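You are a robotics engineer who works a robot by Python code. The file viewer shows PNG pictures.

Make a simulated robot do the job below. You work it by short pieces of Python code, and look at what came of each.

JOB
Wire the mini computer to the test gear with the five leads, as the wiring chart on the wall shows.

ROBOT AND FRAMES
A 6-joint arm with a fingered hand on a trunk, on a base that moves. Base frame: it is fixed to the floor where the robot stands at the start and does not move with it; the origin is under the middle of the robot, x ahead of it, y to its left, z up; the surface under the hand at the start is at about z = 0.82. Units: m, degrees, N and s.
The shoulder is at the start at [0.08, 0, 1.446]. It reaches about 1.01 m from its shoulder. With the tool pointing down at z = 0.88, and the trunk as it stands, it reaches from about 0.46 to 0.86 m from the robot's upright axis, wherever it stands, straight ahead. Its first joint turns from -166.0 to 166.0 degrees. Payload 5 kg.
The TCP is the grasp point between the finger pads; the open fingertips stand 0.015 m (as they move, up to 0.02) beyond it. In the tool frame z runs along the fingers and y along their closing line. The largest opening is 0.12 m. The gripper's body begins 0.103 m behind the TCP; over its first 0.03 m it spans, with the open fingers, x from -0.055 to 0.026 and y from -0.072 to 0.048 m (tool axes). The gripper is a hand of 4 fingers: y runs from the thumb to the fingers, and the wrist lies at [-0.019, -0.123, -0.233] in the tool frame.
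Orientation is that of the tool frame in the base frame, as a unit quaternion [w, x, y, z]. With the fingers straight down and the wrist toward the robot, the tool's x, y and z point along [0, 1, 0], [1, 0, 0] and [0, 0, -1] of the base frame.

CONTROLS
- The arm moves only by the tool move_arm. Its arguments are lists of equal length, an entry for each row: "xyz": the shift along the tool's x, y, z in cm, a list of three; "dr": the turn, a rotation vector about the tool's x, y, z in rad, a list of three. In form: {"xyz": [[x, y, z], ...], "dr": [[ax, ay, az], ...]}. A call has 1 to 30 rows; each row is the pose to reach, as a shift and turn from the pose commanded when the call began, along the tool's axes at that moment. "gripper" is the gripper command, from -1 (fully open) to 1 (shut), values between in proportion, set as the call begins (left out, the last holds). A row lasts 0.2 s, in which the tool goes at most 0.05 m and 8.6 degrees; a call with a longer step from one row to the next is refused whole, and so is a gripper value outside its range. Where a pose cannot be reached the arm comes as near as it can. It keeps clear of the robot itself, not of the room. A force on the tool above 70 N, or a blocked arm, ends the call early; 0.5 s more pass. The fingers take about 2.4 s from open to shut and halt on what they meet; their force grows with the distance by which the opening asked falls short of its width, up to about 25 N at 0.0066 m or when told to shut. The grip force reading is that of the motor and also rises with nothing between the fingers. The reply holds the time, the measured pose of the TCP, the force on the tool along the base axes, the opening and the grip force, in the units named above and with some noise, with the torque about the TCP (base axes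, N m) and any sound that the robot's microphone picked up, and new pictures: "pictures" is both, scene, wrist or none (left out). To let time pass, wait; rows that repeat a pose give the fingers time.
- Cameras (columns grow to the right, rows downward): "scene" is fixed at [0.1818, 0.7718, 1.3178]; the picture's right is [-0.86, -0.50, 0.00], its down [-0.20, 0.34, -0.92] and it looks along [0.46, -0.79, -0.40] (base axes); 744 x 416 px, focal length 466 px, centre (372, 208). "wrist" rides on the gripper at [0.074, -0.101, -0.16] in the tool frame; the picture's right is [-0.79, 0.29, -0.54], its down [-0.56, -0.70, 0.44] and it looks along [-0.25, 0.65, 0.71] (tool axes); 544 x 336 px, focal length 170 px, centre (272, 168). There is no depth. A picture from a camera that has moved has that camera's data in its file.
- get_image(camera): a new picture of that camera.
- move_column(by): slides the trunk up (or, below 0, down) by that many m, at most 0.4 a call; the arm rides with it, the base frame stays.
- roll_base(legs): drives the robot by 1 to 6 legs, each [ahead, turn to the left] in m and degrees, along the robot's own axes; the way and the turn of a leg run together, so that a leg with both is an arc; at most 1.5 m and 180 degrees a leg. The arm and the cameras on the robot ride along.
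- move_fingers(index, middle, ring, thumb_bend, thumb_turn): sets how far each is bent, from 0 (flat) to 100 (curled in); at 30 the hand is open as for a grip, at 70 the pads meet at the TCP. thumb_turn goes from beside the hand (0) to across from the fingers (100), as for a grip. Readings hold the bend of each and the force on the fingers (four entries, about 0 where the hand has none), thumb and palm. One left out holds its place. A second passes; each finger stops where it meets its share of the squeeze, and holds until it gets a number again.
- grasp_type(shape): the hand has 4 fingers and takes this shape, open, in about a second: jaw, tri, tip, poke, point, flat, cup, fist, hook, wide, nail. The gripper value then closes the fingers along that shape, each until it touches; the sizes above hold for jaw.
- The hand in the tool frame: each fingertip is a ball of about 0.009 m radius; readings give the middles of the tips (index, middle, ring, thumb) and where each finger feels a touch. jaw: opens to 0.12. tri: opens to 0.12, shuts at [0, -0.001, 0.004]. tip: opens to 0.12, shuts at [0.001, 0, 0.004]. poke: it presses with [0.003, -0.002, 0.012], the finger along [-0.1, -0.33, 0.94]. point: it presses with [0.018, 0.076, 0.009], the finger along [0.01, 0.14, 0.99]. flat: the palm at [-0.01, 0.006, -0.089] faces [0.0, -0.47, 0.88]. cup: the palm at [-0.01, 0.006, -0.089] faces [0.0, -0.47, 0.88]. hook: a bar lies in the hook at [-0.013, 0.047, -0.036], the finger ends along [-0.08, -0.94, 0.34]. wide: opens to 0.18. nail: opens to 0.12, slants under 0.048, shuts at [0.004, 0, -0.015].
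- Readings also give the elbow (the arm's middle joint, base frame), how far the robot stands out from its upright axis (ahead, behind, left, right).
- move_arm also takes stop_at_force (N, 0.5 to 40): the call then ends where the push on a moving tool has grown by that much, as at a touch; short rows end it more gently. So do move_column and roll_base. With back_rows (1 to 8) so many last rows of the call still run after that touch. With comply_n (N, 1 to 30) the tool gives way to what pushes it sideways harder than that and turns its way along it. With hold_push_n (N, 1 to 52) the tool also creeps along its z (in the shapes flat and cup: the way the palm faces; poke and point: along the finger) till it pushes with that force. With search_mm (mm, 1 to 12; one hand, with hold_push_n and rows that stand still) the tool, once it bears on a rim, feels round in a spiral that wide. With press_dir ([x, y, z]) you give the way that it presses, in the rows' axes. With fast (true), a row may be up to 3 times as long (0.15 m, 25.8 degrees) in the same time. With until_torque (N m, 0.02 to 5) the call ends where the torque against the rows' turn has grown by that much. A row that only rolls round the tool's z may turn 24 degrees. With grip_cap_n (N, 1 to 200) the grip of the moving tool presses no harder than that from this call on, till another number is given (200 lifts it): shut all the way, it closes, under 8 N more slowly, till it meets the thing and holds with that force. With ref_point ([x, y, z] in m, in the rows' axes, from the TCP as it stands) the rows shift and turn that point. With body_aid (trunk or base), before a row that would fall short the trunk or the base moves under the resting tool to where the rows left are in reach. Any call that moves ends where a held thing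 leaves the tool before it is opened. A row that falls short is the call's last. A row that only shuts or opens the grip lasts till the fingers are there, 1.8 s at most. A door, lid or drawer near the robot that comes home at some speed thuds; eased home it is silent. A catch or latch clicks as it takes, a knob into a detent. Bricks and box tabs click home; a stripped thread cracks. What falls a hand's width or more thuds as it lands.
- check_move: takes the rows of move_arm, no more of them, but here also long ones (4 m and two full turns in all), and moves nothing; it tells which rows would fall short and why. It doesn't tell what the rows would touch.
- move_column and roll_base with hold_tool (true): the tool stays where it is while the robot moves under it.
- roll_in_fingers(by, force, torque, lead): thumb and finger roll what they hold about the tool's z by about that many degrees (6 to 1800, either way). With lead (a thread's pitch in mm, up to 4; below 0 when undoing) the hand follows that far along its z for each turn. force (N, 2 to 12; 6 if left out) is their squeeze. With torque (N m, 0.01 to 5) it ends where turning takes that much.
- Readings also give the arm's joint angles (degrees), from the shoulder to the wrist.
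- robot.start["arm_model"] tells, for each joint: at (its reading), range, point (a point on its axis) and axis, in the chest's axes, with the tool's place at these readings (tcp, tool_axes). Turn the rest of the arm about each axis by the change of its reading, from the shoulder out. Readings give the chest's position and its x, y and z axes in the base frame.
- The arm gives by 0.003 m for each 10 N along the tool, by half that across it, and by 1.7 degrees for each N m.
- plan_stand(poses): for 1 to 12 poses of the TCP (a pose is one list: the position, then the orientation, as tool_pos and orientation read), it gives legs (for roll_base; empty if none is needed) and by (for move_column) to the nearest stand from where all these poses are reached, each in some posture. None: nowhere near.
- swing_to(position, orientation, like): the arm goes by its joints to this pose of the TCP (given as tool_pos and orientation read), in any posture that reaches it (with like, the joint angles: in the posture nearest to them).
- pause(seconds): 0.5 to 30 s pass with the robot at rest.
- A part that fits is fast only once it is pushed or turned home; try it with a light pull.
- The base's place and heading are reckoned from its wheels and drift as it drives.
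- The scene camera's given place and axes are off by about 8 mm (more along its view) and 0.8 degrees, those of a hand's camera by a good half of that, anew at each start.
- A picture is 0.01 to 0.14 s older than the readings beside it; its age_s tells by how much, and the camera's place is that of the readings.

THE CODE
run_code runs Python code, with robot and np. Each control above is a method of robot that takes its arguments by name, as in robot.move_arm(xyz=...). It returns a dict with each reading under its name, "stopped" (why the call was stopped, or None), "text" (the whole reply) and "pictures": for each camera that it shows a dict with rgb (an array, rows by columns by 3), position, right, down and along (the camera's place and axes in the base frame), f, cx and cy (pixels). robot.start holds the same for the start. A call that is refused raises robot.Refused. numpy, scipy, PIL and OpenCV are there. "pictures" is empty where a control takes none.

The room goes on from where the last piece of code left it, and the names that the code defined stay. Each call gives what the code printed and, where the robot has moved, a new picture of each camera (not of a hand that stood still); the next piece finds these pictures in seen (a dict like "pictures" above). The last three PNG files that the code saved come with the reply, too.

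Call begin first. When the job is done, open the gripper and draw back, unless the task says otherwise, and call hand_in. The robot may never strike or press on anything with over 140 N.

Request:
begin()

```text
The code runs in /workdir/runs/start0.
clock: 0.0
tool_pos: [0.7114, 0.0752, 1.1797]
orientation: [0.0, 0.707, 0.707, 0.0]
force: [0.1, -1.1, -0.7]
wrist_torque: [-0.01, -0.01, 0.02]
gripper_width: 0.1195
finger_force: 0.0
shape: jaw
bend: [30.0, 30.0, 30.0, 30.0, 97.0]
finger forces: [0.0, 0.1, 0.1, 0.1, 0.0, 0.1]
fingertips: [[0.0078, 0.0678, 0.004], [-0.0131, 0.0687, 0.0051], [-0.0362, 0.0691, 0.0001], [0.0002, -0.0693, 0.0018]]
joint angles: [-6.3, 39.2, 0.0, 106.4, -4.0, -108.8, 3.7]
elbow: [0.3693, 0.0302, 1.1565]
trunk travel left (down, up): [-0.725, 0.115]
robot x, y, heading: [0.0005, -0.0023, -0.1]
stands out: [0.803, 0.296, 0.338, 0.338]
chest position: [-0.0017, 0.0005, 1.446]
chest axes: [[1.0, 0.0, -0.0001], [0.0, 1.0, 0.0], [0.0001, 0.0, 1.0]]
at 0 s; pictures: scene, wrist
```

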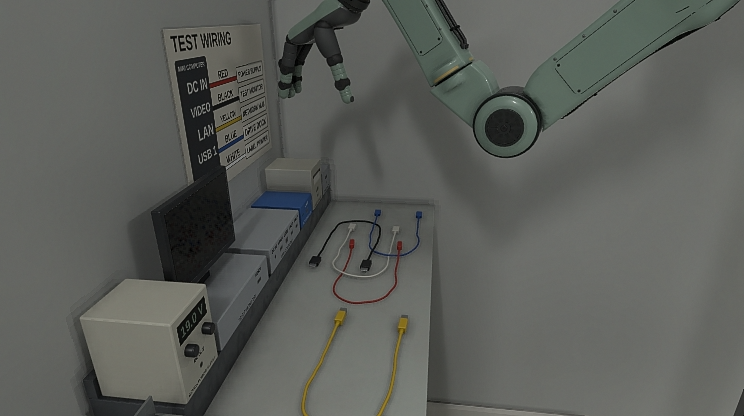

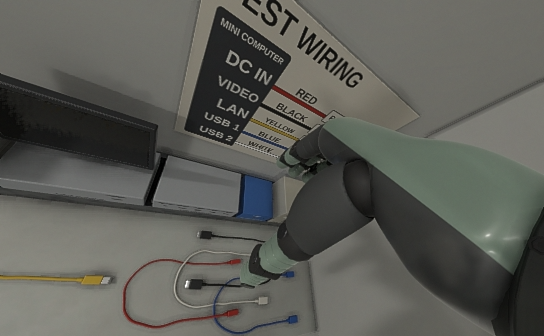

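```python
from PIL import Image
import cv2, json
print(robot.start.keys())
for k,v in robot.start.items():
    if k not in('pictures','text'): print(k,v)
for c,p in robot.start['pictures'].items():
    print(c,{k:v for k,v in p.items() if k!='rgb'})
def up(rgb,name,box=None,s=2):
    im=Image.fromarray(rgb)
    if box: im=im.crop(box)
    im=im.resize((int(im.width*s),int(im.height*s)),Image.LANCZOS); im.save(name)
up(robot.start['pictures']['scene']['rgb'],'a.png',(60,0,460,416),3)
up(robot.start['pictures']['wrist']['rgb'],'b.png',None,2.5)
```

```text
dict_keys(['stopped', 'text', 'clock', 'tool_pos', 'orientation', 'force', 'wrist_torque', 'gripper_width', 'finger_force', 'shape', 'bend', 'finger forces', 'fingertips', 'joint angles', 'elbow', 'trunk travel left (down, up)', 'robot x, y, heading', 'stands out', 'chest position', 'chest axes', 'pictures', 'arm_model'])
stopped None
clock 0.0
tool_pos [0.7114, 0.0752, 1.1797]
orientation [0.0, 0.707, 0.707, 0.0]
force [0.1, -1.1, -0.7]
wrist_torque [-0.01, -0.01, 0.02]
gripper_width 0.1195
finger_force 0.0
shape jaw
bend [30.0, 30.0, 30.0, 30.0, 97.0]
finger forces [0.0, 0.1, 0.1, 0.1, 0.0, 0.1]
fingertips [[0.0078, 0.0678, 0.004], [-0.0131, 0.0687, 0.0051], [-0.0362, 0.0691, 0.0001], [0.0002, -0.0693, 0.0018]]
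joint angles [-6.3, 39.2, 0.0, 106.4, -4.0, -108.8, 3.7]
elbow [0.3693, 0.0302, 1.1565]
trunk travel left (down, up) [-0.725, 0.115]
robot x, y, heading [0.0005, -0.0023, -0.1]
stands out [0.803, 0.296, 0.338, 0.338]
chest position [-0.0017, 0.0005, 1.446]
chest axes [[1.0, 0.0, -0.0001], [0.0, 1.0, 0.0], [0.0001, 0.0, 1.0]]
arm_model {'at': [-6.25, 39.2, 0.0, 106.43, -3.97, -108.75, 3.72], 'range': [[-164.0, 164.0], [-66.0, 124.0], [0.0, 0.0], [2.0, 147.0], [-164.0, 164.0], [-115.0, 115.0], [-172.0, 172.0]], 'point': [[0.0798, 0.0, 0.1051], [0.0798, 0.0, 0.0001], [0.1566, 0.0084, -0.0946], [0.3655, 0.0313, -0.2909], [0.4583, 0.0414, -0.223], [0.5879, 0.0556, -0.0322], [0.6301, 0.0556, -0.0881]], 'axis': [[0.0001, 0.0, -1.0], [0.1089, -0.9941, 0.0], [0.0, 0.0, 0.0], [0.1089, -0.9941, 0.0], [0.5611, 0.0614, 0.8255], [0.0519, -0.9979, 0.039], [0.6019, 0.0, -0.7986]], 'slides': [False, False, False, False, False, False, False], 'tcp': [0.7109, 0.0751, -0.2652], 'tool_axes': [[0.0, 1.0, 0.0], [1.0, 0.0, 0.0001], [0.0001, 0.0, -1.0]]}
scene {'position': array([0.1818, 0.7718, 1.3178]), 'right': array([-0.8644, -0.5028,  0.    ]), 'down': array([-0.1988,  0.3417, -0.9185]), 'along': array([ 0.4618, -0.794 , -0.3953]), 'f': 466.1, 'cx': 372.0, 'cy': 208.0, 'age_s': 0.088}
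wrist {'position': array([0.6093, 0.1492, 1.3398]), 'right': array([ 0.2886, -0.7895,  0.5416]), 'down': array([-0.7   , -0.56  , -0.4432]), 'along': array([ 0.6533, -0.2512, -0.7142]), 'f': 169.9, 'cx': 272.0, 'cy': 168.0, 'age_s': 0.114}
at 0 s; pictures: a.png, b.png
```

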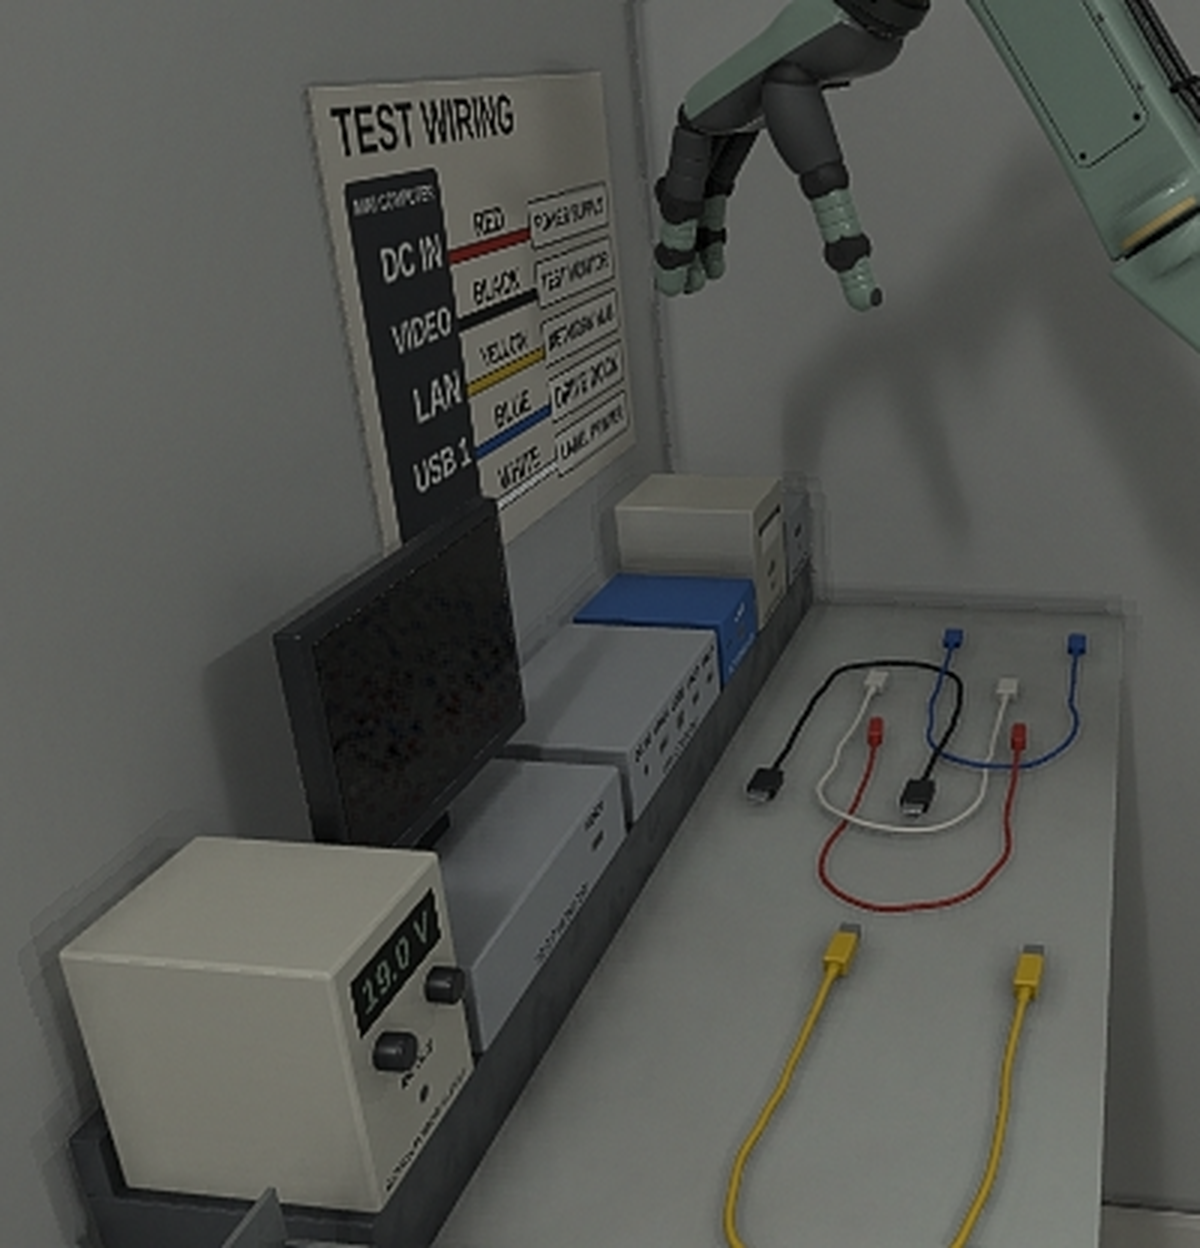

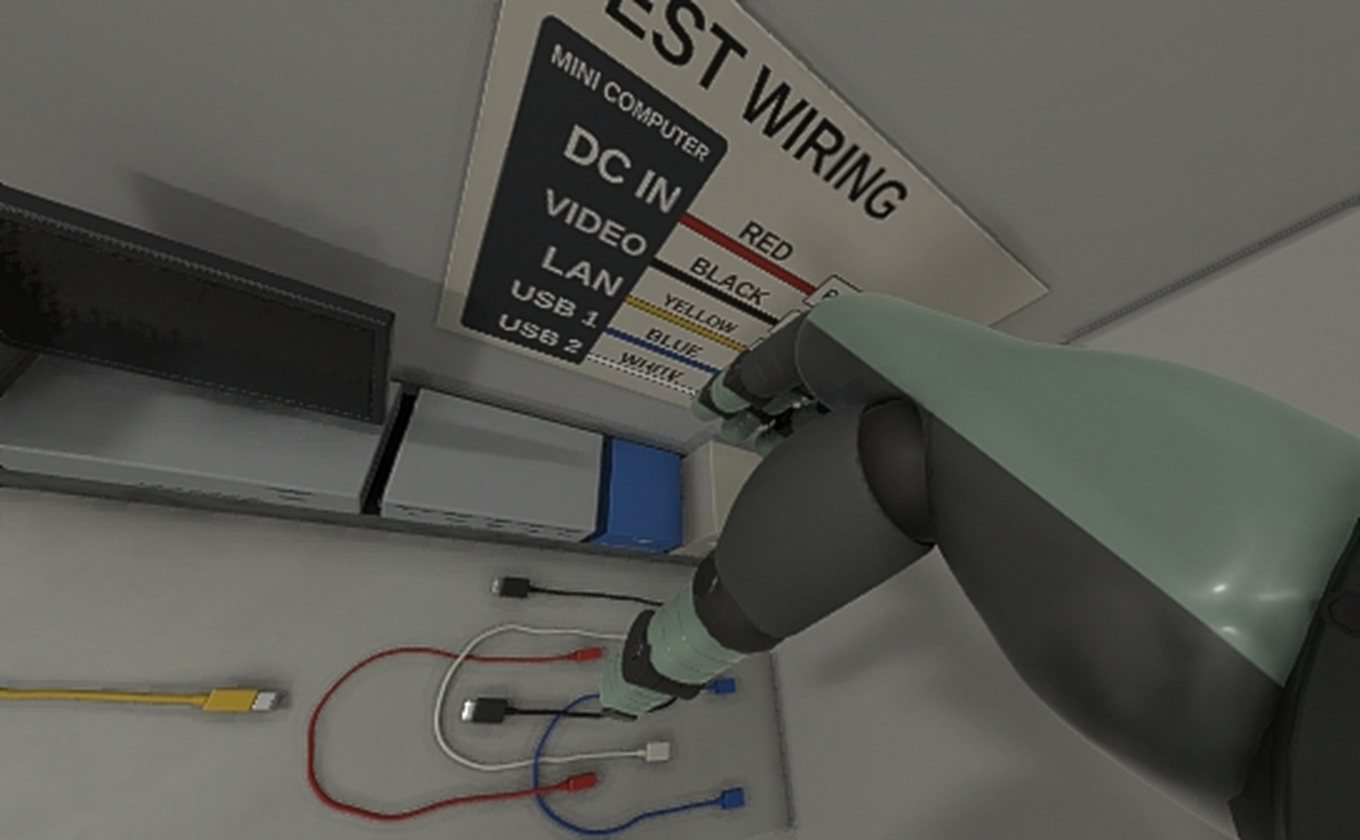

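```python
from scipy.spatial.transform import Rotation as Rot
np.set_printoptions(precision=4,suppress=True,linewidth=150)
def q2R(q): return Rot.from_quat([q[1],q[2],q[3],q[0]]).as_matrix()
def R2q(R):
    q=Rot.from_matrix(R).as_quat(); return [q[3],q[0],q[1],q[2]]
def ray(p,u,v):
    d=p['along']+p['right']*(u-p['cx'])/p['f']+p['down']*(v-p['cy'])/p['f']
    return np.array(p['position']),d/np.linalg.norm(d)
def onplane(p,u,v,val=0.82,ax=2):
    o,d=ray(p,u,v); return o+d*(val-o[ax])/d[ax]
def proj(p,X):
    d=np.array(X)-p['position']; z=d@p['along']
    return np.array([p['cx']+p['f']*(d@p['right'])/z,p['cy']+p['f']*(d@p['down'])/z])
def tri(obs):
    A=np.zeros((3,3));b=np.zeros(3)
    for p,u,v in obs:
        o,d=ray(p,u,v); M=np.eye(3)-np.outer(d,d); A+=M;b+=M@o
    X=np.linalg.solve(A,b)
    return X,[np.round(proj(p,X)-[u,v],1) for p,u,v in obs]
S0=robot.start['pictures']['scene'];W0=robot.start['pictures']['wrist']
def sc(u,v): return (S0,60+u/3,v/3)
def wr(u,v): return (W0,u/2.5,v/2.5)
for n,a,b in [('blk1',(765,783),(512,587)),('blk2',(918,795),(490,711)),('red1',(875,730),(586,654)),('red2',(1018,737),(581,782)),('wh2',(1007,688),(657,751)),('blu1',(953,637),(722,686)),('blu2',(1076,644),(733,797)),('yel1',(842,952),(228,700)),('pc top corner',(626,752),(384,503)),('pc top corner2',(712,631),(596,528))]:
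    print(n,tri([sc(*a),wr(*b)]),onplane(*sc(*a),0.825))
for a in [(1125,615),(1100,1240),(820,605),(440,1240)]:
    print(onplane(*sc(*a)))
```

```text
blk1 (array([0.7337, 0.0722, 0.8132]), [array([-0.9, -0.1]), array([0. , 0.7])]) [0.7191 0.0878 0.825 ]
blk2 (array([0.6276, 0.0314, 0.8136]), [array([-0.1,  0. ]), array([0. , 0.2])]) [0.6173 0.0478 0.825 ]
red1 (array([ 0.7088, -0.0393,  0.8123]), [array([-0.1, -0. ]), array([0. , 0.1])]) [ 0.6953 -0.0191  0.825 ]
red2 (array([ 0.6058, -0.0854,  0.8129]), [array([ 0.6, -0.2]), array([-0.1, -0.7])]) [ 0.5964 -0.0635  0.825 ]
wh2 (array([ 0.6555, -0.1633,  0.81  ]), [array([ 0.7, -0.2]), array([-0.2, -0.7])]) [ 0.6425 -0.134   0.825 ]
blu1 (array([ 0.7483, -0.2352,  0.8081]), [array([ 0.5, -0.1]), array([-0.1, -0.4])]) [ 0.7302 -0.2007  0.825 ]
blu2 (array([ 0.6464, -0.2822,  0.8069]), [array([ 1.1, -0.4]), array([-0.5, -1.2])]) [ 0.6311 -0.241   0.825 ]
yel1 (array([0.5693, 0.2198, 0.8207]), [array([-1.5,  0. ]), array([-0.3,  1.6])]) [0.5637 0.2231 0.825 ]
pc top corner (array([0.7235, 0.2178, 0.9099]), [array([-0.5, -0.1]), array([-0. ,  0.5])]) [0.8348 0.1023 0.825 ]
pc top corner2 (array([0.8022, 0.0378, 0.9052]), [array([-0.8, -0.2]), array([0. , 0.7])]) [ 0.9203 -0.1053  0.825 ]
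[ 0.6244 -0.333   0.82  ]
[0.3516 0.3347 0.82  ]
[ 0.8791 -0.2125  0.82  ]
[0.6055 0.4824 0.82  ]
at 0 s; pictures: none, as the robot has not moved
```

```python
import time, pickle
lib='''
from scipy.optimize import least_squares
AM=robot.start['arm_model']
AT=np.array(AM['at']);PT=np.array(AM['point']);AX=np.array(AM['axis']);RG=np.array(AM['range'])
TCP0=np.array(AM['tcp']);TA0=np.array(AM['tool_axes']).T
JJ=[0,1,3,4,5,6]
def fk(q):
    R=np.eye(3);t=np.zeros(3);pts={}
    for j in JJ:
        pts[j]=R@PT[j]+t
        Rj=Rot.from_rotvec(AX[j]/np.linalg.norm(AX[j])*np.radians(q[j]-AT[j])).as_matrix()
        t=R@(PT[j]-Rj@PT[j])+t; R=R@Rj
    return R@TCP0+t,R@TA0,pts
def ik(p,R,q0,chest=None,CR=None):
    if chest is None: chest=np.array(ST['chest position'])
    if CR is None: CR=np.array(ST['chest axes']).T
    pc=CR.T@(np.array(p)-chest);Rc=CR.T@R
    def full(x):
        q=np.zeros(7);q[JJ]=x;return q
    def f(x):
        a,b,_=fk(full(x));return np.r_[(a-pc)*1000,Rot.from_matrix(b@Rc.T).as_rotvec()*300]
    x0=np.clip(np.array(q0)[JJ],RG[JJ,0]+.01,RG[JJ,1]-.01)
    s=least_squares(f,x0,bounds=(RG[JJ,0],RG[JJ,1]),max_nfev=60)
    q=full(s.x);pts=fk(q)[2]
    return q,np.linalg.norm(s.fun),CR@pts[3]+chest,CR@pts[5]+chest
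TH=np.radians(23.0)
def setB(th):
    global TH,B
    TH=th;B=Rot.from_euler('z',th).as_matrix()
setB(TH)
def W(x): return B@np.array(x,float)
def Bn(x): return B.T@np.array(x,float)
def rx(d): return Rot.from_euler('x',d,degrees=True).as_matrix()
def ry(d): return Rot.from_euler('y',d,degrees=True).as_matrix()
def rz(d): return Rot.from_euler('z',d,degrees=True).as_matrix()
RD=np.array([[0,1,0],[1,0,0],[0,0,-1.]]).T
def upd(r):
    global ST
    ST=r
    return r
def cur():
    return np.array(ST['tool_pos']),q2R(ST['orientation'])
def show(r=None):
    r=r or ST
    print('t',r['clock'],'pB',Bn(r['tool_pos']),'F',Bn(r['force']).round(1),'T',Bn(r['wrist_torque']).round(2),'w',r['gripper_width'],'gf',r['finger_force'],'ff',r['finger forces'],'q',r['joint angles'],'elbB',Bn(r['elbow']).round(3),'stop',r['stopped'])
def rows_to(p,R,step=0.03,astep=6.0,start=None):
    p0,R0=start or cur()
    d=R0.T@(np.array(p)-p0);rv=Rot.from_matrix(R0.T@R).as_rotvec()
    n=int(max(1,np.ceil(np.linalg.norm(d)/step),np.ceil(np.degrees(np.linalg.norm(rv))/astep)))
    return [list(d*100*(i+1)/n) for i in range(n)],[list(rv*(i+1)/n) for i in range(n)]
def goto(p,R=None,step=0.03,astep=6.0,check=True,**kw):
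    if R is None: R=cur()[1]
    while True:
        xyz,dr=rows_to(p,R,step,astep)
        more=len(xyz)>30
        xyz,dr=xyz[:30],dr[:30]
        if check:
            c=robot.check_move(xyz=xyz,dr=dr)
            if not okc(c): raise RuntimeError('check: '+c['text'])
        r=upd(robot.move_arm(xyz=xyz,dr=dr,**kw))
        if r['stopped'] or not more: break
    if r['stopped']: print('STOPPED',r['stopped'])
    return r
'''
exec(lib); ST=robot.start
print(fk(np.array(ST['joint angles']))[0]+ST['chest position'])
c=robot.check_move(xyz=[[0,-5,0]],dr=[[0,0,0]]);print(c)
c=robot.check_move(xyz=[[0,50,0]],dr=[[0,0,0]]);print(c)
```

```text
[0.709  0.076  1.1805]
{'stopped': None, 'text': 'every row is in reach\nfingertips at the last pose, as now bent (base frame): [[0.729, 0.083, 1.177], [0.73, 0.061, 1.176], [0.73, 0.039, 1.181], [0.592, 0.075, 1.179]]', 'every row is in reach': '', 'fingertips at the last pose, as now bent (base frame)': [[0.729, 0.083, 1.177], [0.73, 0.061, 1.176], [0.73, 0.039, 1.181], [0.592, 0.075, 1.179]], 'pictures': {}}
{'stopped': None, 'text': 'would fall short: row 1 (row 1: the arm is stretched; short by 0.259 m and 0.0 degrees; no clear posture reaches the last pose from here; it does with the base 0.45 m ahead and 0.0 to the left; with body_aid the robot looks for a place from which the rows are in reach)\nfingertips at the last pose, as now bent (base frame): [[1.279, 0.083, 1.177], [1.28, 0.061, 1.176], [1.28, 0.039, 1.181], [1.142, 0.075, 1.179]]', 'would fall short': 'row 1 (row 1: the arm is stretched; short by 0.259 m and 0.0 degrees; no clear posture reaches the last pose from here; it does with the base 0.45 m ahead and 0.0 to the left; with body_aid the robot looks for a place from which the rows are in reach)', 'fingertips at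 the last pose, as now bent (base frame)': [[1.279, 0.083, 1.177], [1.28, 0.061, 1.176], [1.28, 0.039, 1.181], [1.142, 0.075, 1.179]], 'pictures': {}}
at 0 s; pictures: scene, wrist
```

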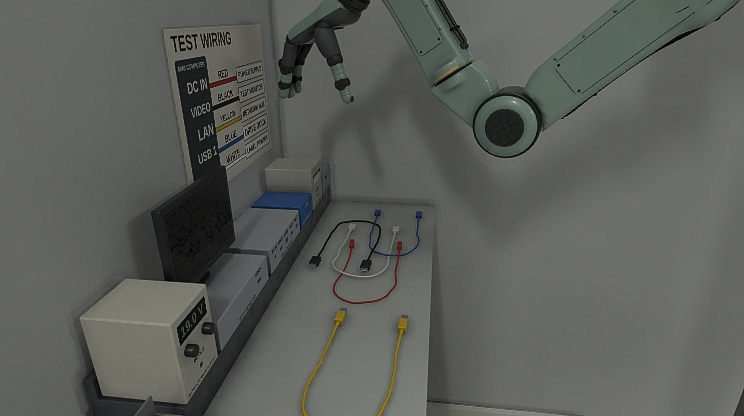

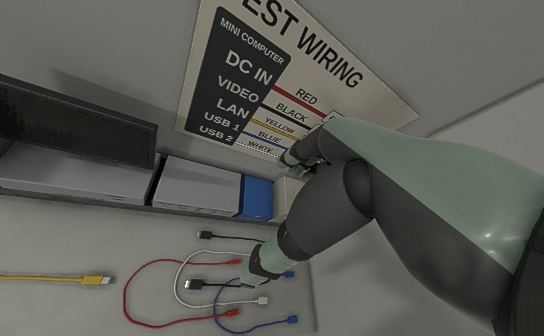

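```python
def okc(c): return 'every row is in reach' in c['text']
def G(yaw,tilt=0,lean=0):
    # tool x at yaw from +a; tilt: z leans toward +x ; lean: z leans toward +y
    return B@rz(yaw)@np.diag([1,-1,-1.])@ry(tilt)@rx(-lean)
CAMP=np.array([0.074,-0.101,-0.16])
PICS={}
def snap(name,n=1,cam='wrist'):
    ps=[robot.get_image(camera=cam) for i in range(n)]
    ps=[p['pictures'][cam] for p in ps]
    p=dict(ps[-1])
    p['rgb']=np.mean([x['rgb'].astype(np.float32) for x in ps],0)
    for k in('position','right','down','along'): p[k]=np.mean([x[k] for x in ps],0)
    p['all']=[np.r_[x['position'],x['right'],x['down'],x['along']] for x in ps]
    p['st']={k:v for k,v in ST.items() if k not in('pictures','text')}
    PICS[name]=p
    return p
def view(p,name,box=None,s=2.5,gain=1.5,marks=None):
    a=np.clip(np.asarray(p['rgb'],np.float32)*gain,0,255).astype(np.uint8)
    if box: a=a[box[1]:box[3],box[0]:box[2]]
    else: box=(0,0)
    a=cv2.resize(a,None,fx=s,fy=s,interpolation=cv2.INTER_CUBIC)
    for m in marks or []:
        cv2.drawMarker(a,(int(round((m[0]-box[0]+.5)*s-.5)),int(round((m[1]-box[1]+.5)*s-.5))),(255,0,255),cv2.MARKER_CROSS,9,1)
    if name: Image.fromarray(a).save(name)
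    return a
r=upd(robot.grasp_type(shape='nail'));print(r['text'])
for pb,R in [((0.62,-0.15,1.05),G(90,0,25)),((0.68,-0.2,0.93),G(90,0,40))]:
    q,e,el,wr_=ik(W(pb),R,ST['joint angles']);print(q.round(),e,Bn(el),Bn(wr_))
goto(W((0.62,-0.15,1.05)),G(90,0,25));show()
p=snap('s1',4);print(np.std(p['all'],0));view(p,'a.png')
```

```text
clock: 0.9
tool_pos: [0.7113, 0.0752, 1.1798]
orientation: [0.0, 0.707, 0.707, 0.0]
force: [0.2, 0.2, -0.7]
wrist_torque: [-0.01, -0.02, -0.02]
gripper_width: 0.1162
finger_force: 0.2
shape: nail
bend: [32.0, 90.0, 94.0, 30.0, 97.0]
finger forces: [0.0, 0.0, 0.0, 0.1, 0.0, 0.0]
fingertips: [[-0.0001, 0.0644, 0.005], [-0.0124, -0.0039, -0.0504], [-0.0327, -0.008, -0.0635], [-0.0001, -0.0702, 0.0023]]
joint angles: [-6.3, 39.2, 0.0, 106.4, -4.0, -108.8, 3.7]
elbow: [0.3693, 0.0302, 1.1565]
trunk travel left (down, up): [-0.725, 0.115]
robot x, y, heading: [0.0005, -0.0023, -0.1]
stands out: [0.787, 0.296, 0.338, 0.338]
chest position: [-0.0019, 0.0005, 1.446]
chest axes: [[1.0, 0.0, 0.0], [0.0, 1.0, 0.0], [0.0, 0.0, 1.0]]
[ -1.   4.   0. 122.  21. -67. -20.] 1.32784694080637e-12 [ 0.1339 -0.0555  1.0426] [ 0.4101 -0.1695  1.2092]
[  4.   4.   0.  90.  57. -32. -59.] 3.697512013764758e-13 [ 0.1329 -0.0617  1.0429] [ 0.436  -0.2195  1.0295]
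t 2.6 pB [ 0.6185 -0.1494  1.0501] F [-1.1 -0.2 -0.1] T [ 0.01 -0.01  0.01] w 0.1162 gf 0.2 ff [0.1, 0.0, 0.1, 0.0, 0.0, 0.0] q [-0.6, 3.4, 0.0, 122.5, 21.4, -67.1, -19.6] elbB [ 0.13  -0.054  1.042] stop None
[0. 0. 0. 0. 0. 0. 0. 0. 0. 0. 0. 0.]
at 3 s; pictures: scene, wrist, a.png
```

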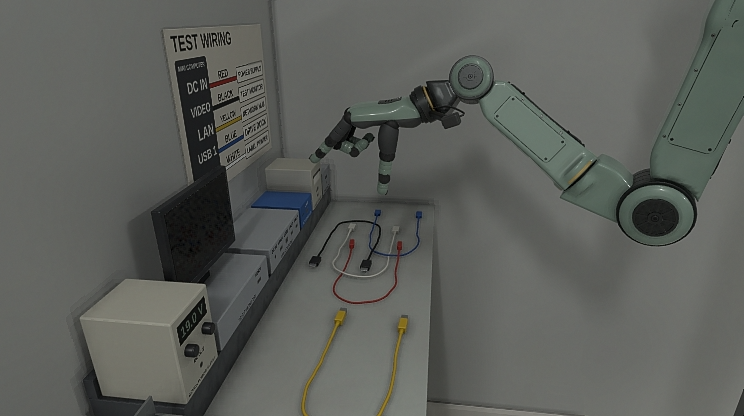

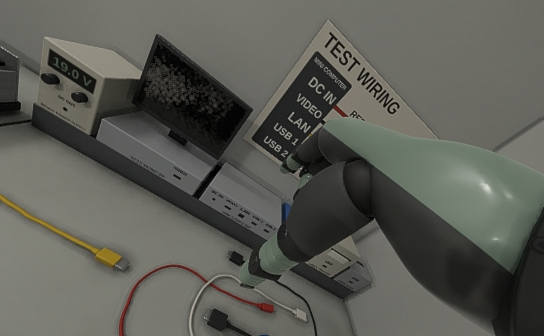

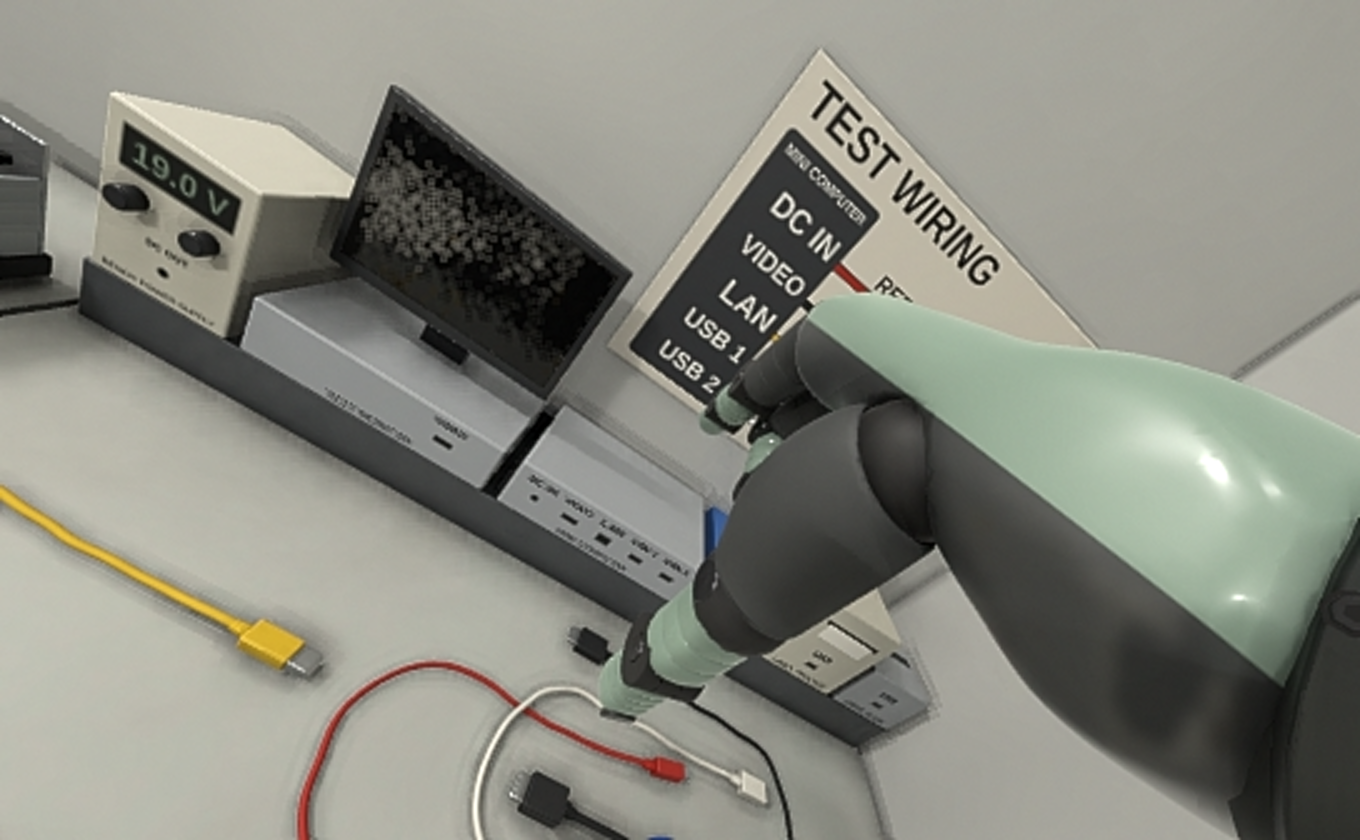

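```python
upd(robot.move_arm(xyz=[[0,0,0]],dr=[[0,0,0]],gripper=0.5));show();print(ST['fingertips'])
def plan(pbs):
    q=ST['joint angles']
    for pb,R in pbs:
        q,e,el,wr_=ik(W(pb),R,q);print(pb,q.round(),round(e,2),Bn(el).round(3),Bn(wr_).round(3))
L=[((0.68,0.0,0.94),G(90,0,40)),((0.69,-0.17,0.93),G(90,0,40)),((0.69,-0.3,0.93),G(90,0,40)),((0.69,-0.42,0.93),G(90,0,40)),((0.69,-0.5,0.93),G(90,0,40))]
plan(L)
for i,(pb,R) in enumerate(L[:3]):
    goto(W(pb),R);show();p=snap('c%d'%i,3);view(p,'abc'[i]+'.png',(0,0,340,336),3.5)
```

```text
t 5.2 pB [ 0.6195 -0.1506  1.051 ] F [ 0.6 -0.1 -0.1] T [0. 0. 0.] w 0.03 gf 0.0 ff [0.0, 0.0, 0.0, 0.1, 0.0, 0.0] q [-0.5, 3.6, 0.0, 122.4, 21.4, -67.3, -19.5] elbB [ 0.131 -0.055  1.043] stop None
[[0.0028, 0.0238, -0.0144], [-0.0122, -0.0036, -0.0558], [-0.033, -0.0078, -0.0656], [0.0036, -0.025, -0.0153]]
(0.68, 0.0, 0.94) [-25.  -2.   0.  99.  -5. -20.   6.] 0.0 [ 0.094 -0.031  1.037] [ 0.436 -0.02   1.039]
(0.69, -0.17, 0.93) [ -0.   4.   0.  91.  52. -29. -54.] 0.0 [ 0.131 -0.056  1.042] [ 0.446 -0.189  1.029]
(0.69, -0.3, 0.93) [ 15.  13.   0.  78.  67. -40. -71.] 0.0 [ 0.176 -0.111  1.058] [ 0.446 -0.319  1.029]
(0.69, -0.42, 0.93) [ 25.  27.   0.  58.  77. -47. -85.] 0.0 [ 0.22  -0.193  1.1  ] [ 0.446 -0.439  1.03 ]
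(0.69, -0.5, 0.93) [  30.   42.    0.   30.   88.  -51. -103.] 0.0 [ 0.257 -0.272  1.171] [ 0.446 -0.519  1.03 ]
t 7.1 pB [ 0.6782 -0.002   0.9402] F [ 0.6 -0.2 -0.4] T [ 0.01 -0.06  0.03] w 0.0294 gf 0.1 ff [0.0, 0.0, 0.0, 0.0, 0.0, 0.0] q [-24.7, -2.8, 0.0, 99.6, -5.6, -20.1, 5.5] elbB [ 0.094 -0.031  1.04 ] stop None
t 8.9 pB [ 0.6921 -0.1657  0.93  ] F [-0.9  0.7  0.2] T [-0.   -0.01 -0.01] w 0.0297 gf 0.0 ff [0.0, 0.1, 0.1, 0.0, 0.1, 0.1] q [-0.6, 3.4, 0.0, 91.0, 51.7, -28.3, -53.5] elbB [ 0.133 -0.055  1.042] stop None
t 10.3 pB [ 0.6881 -0.3024  0.9289] F [-0.5  0.1 -0.2] T [-0.   -0.01  0.  ] w 0.0297 gf 0.1 ff [0.0, 0.0, 0.1, 0.0, 0.1, 0.1] q [15.1, 13.1, 0.0, 78.5, 67.9, -40.6, -71.8] elbB [ 0.175 -0.112  1.056] stop None
at 10 s; pictures: scene, wrist, a.png, b.png, c.png
```

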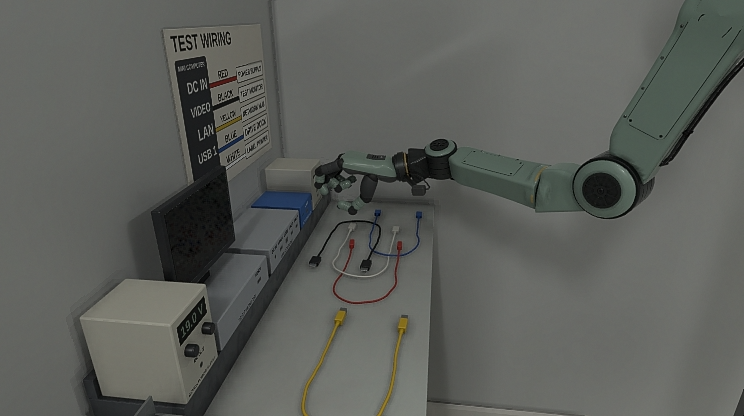

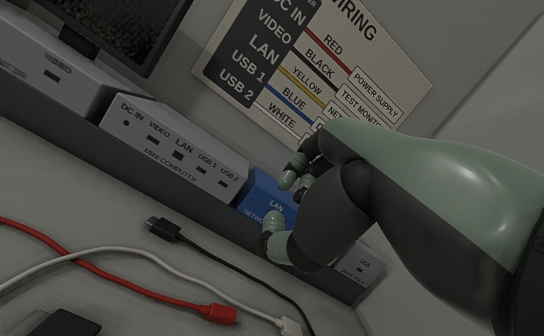

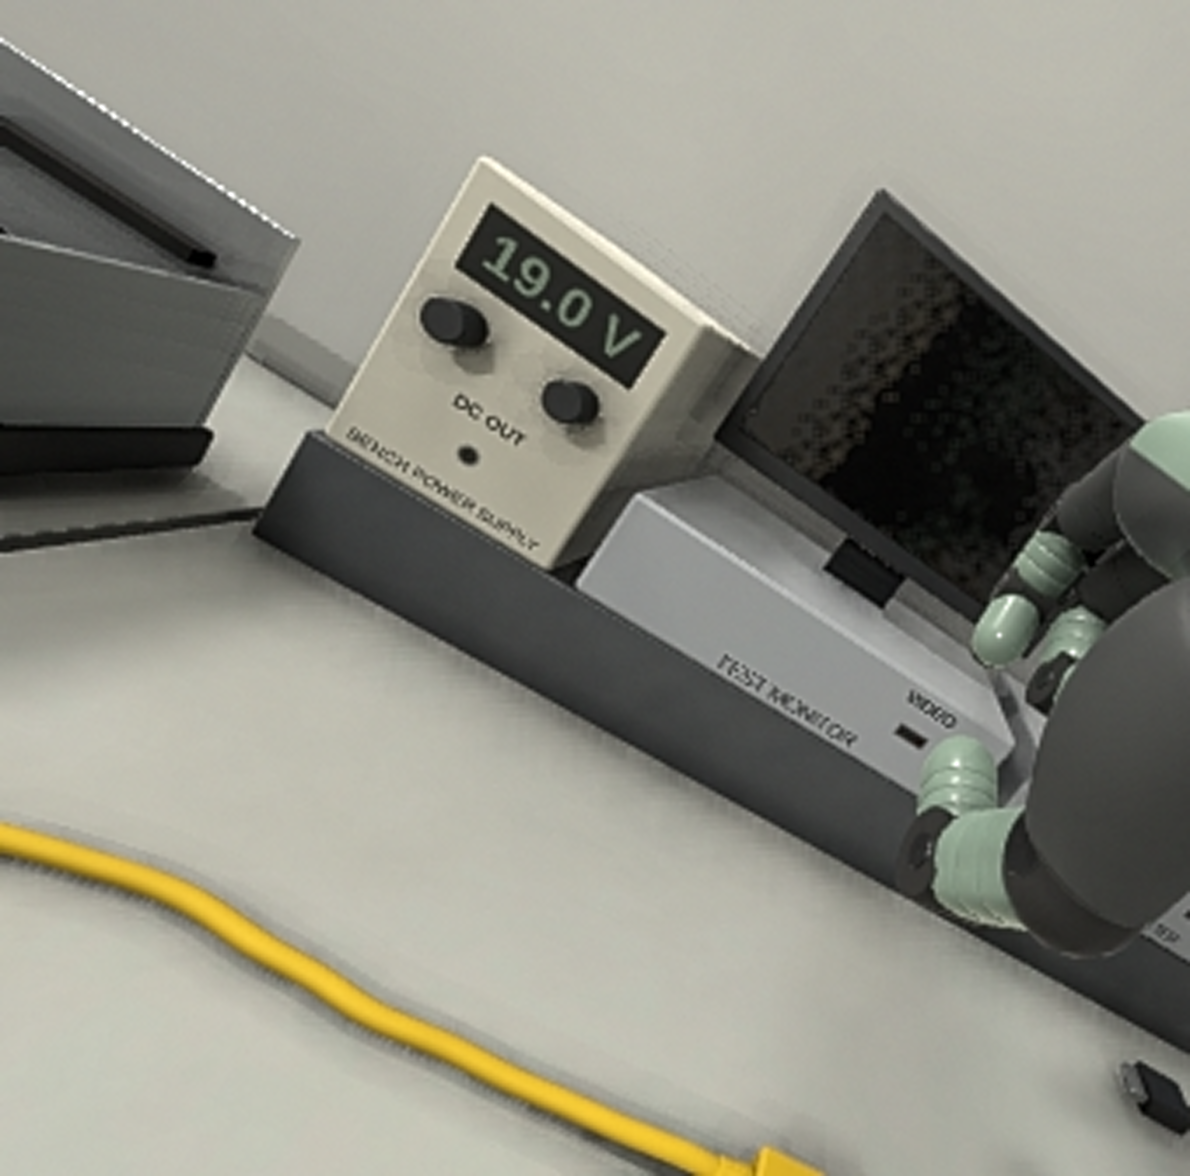

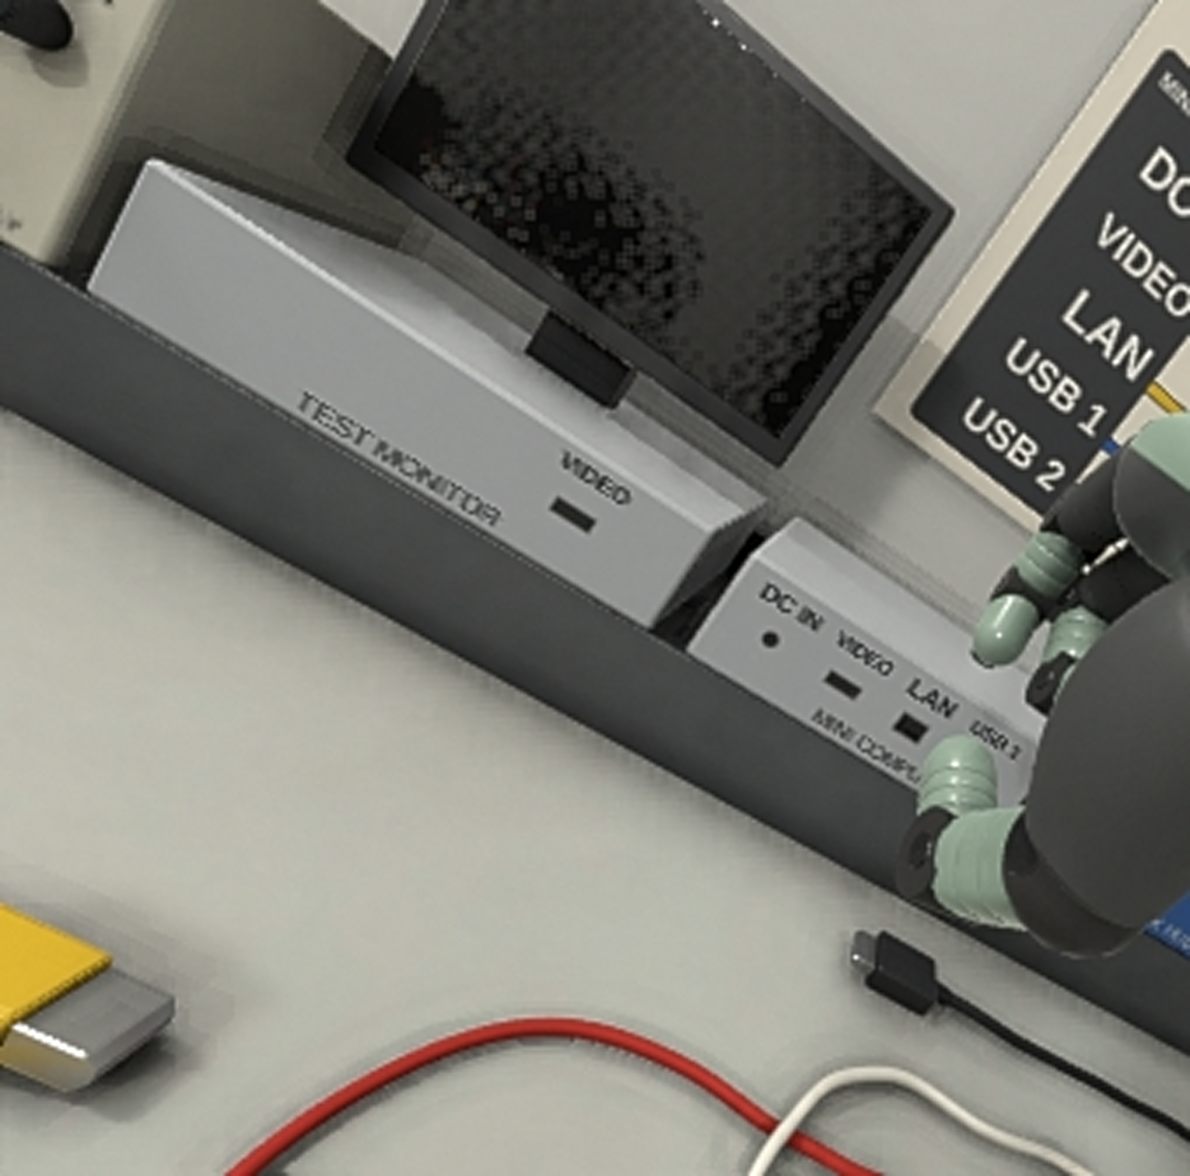

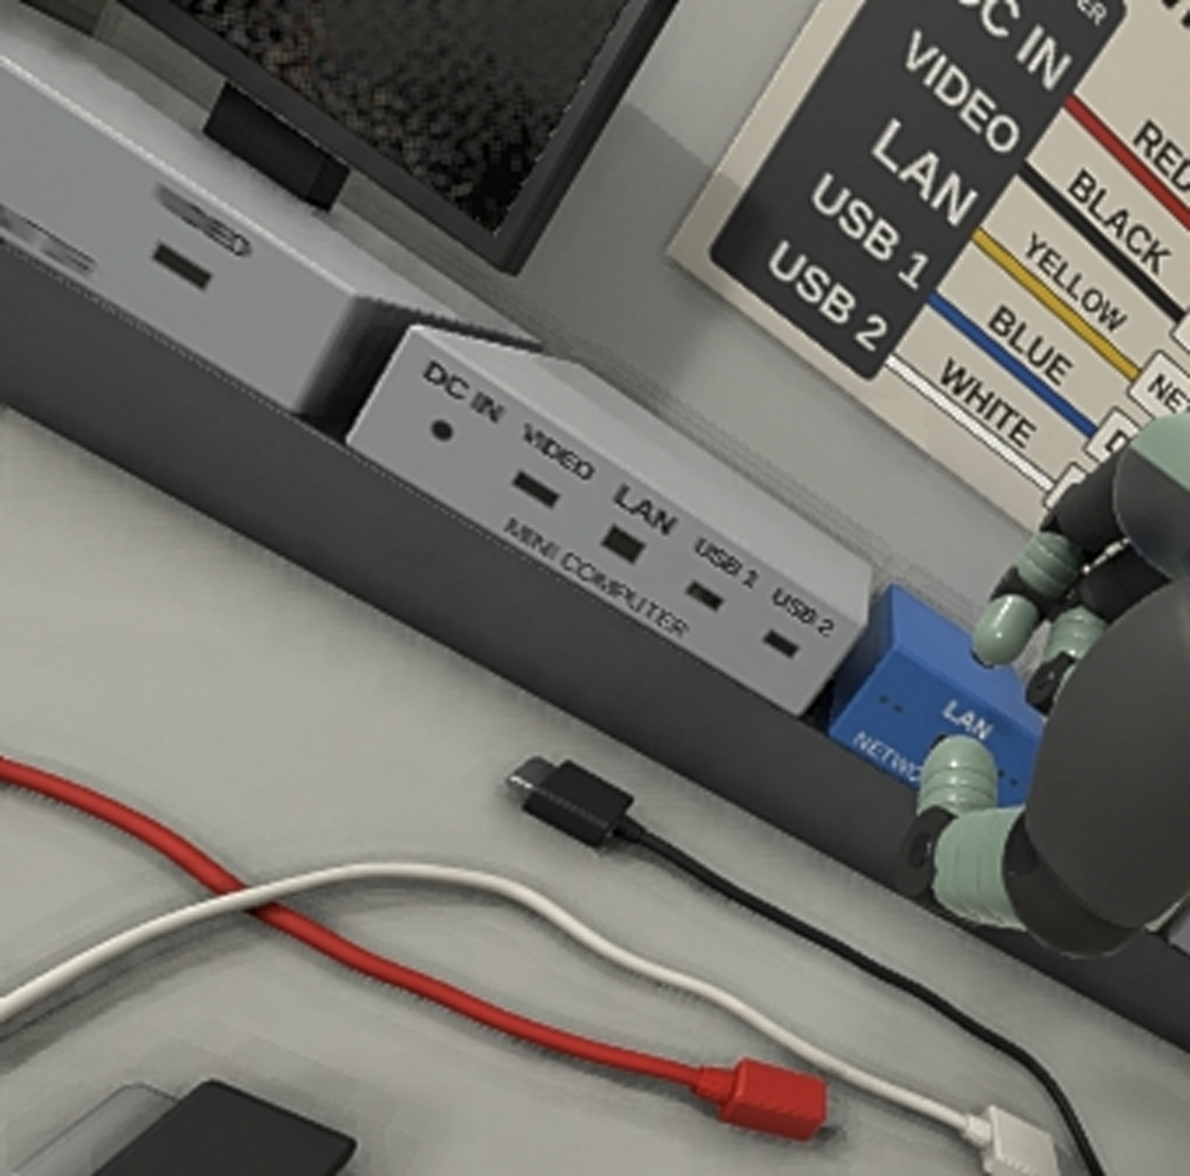

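```python
L=[((0.69,-0.42,0.93),G(90,0,40)),((0.68,-0.49,0.94),G(80,0,35)),((0.58,-0.42,1.0),G(70,0,15))]
plan(L)
for i,(pb,R) in enumerate(L):
    goto(W(pb),R);show();p=snap('d%d'%i,3);view(p,'abc'[i]+'.png',(0,0,400,336),3.2)
```

```text
(0.69, -0.42, 0.93) [ 25.  27.   0.  58.  77. -48. -86.] 0.0 [ 0.221 -0.192  1.101] [ 0.446 -0.439  1.03 ]
(0.68, -0.49, 0.94) [ 27.  30.   0.  58.  65. -42. -73.] 0.0 [ 0.227 -0.211  1.113] [ 0.446 -0.468  1.06 ]
(0.58, -0.42, 1.0) [ 23.  18.   0. 100.  22. -70. -25.] 0.0 [ 0.184 -0.147  1.07 ] [ 0.405 -0.377  1.193]
t 11.6 pB [ 0.6914 -0.4206  0.9279] F [ 0.  -1.2  0.6] T [-0.   -0.03  0.  ] w 0.0297 gf 0.0 ff [0.0, 0.0, 0.1, 0.1, 0.0, 0.0] q [24.7, 27.0, 0.0, 57.4, 77.6, -47.7, -85.8] elbB [ 0.221 -0.193  1.1  ] stop None
t 12.7 pB [ 0.6777 -0.4896  0.9405] F [ 0.8  0.9 -0.2] T [0.01 0.01 0.01] w 0.0297 gf 0.1 ff [0.0, 0.1, 0.0, 0.0, 0.0, 0.1] q [26.5, 29.2, 0.0, 59.4, 63.9, -41.8, -70.9] elbB [ 0.223 -0.209  1.11 ] stop None
t 14.2 pB [ 0.58   -0.4224  1.0014] F [-0.5  0.2  0.7] T [-0.02 -0.    0.01] w 0.0295 gf 0.1 ff [0.0, 0.0, 0.0, 0.1, 0.0, 0.0] q [23.2, 17.7, 0.0, 100.1, 21.5, -70.0, -24.4] elbB [ 0.189 -0.146  1.071] stop None
at 14 s; pictures: scene, wrist, a.png, b.png, c.png
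```

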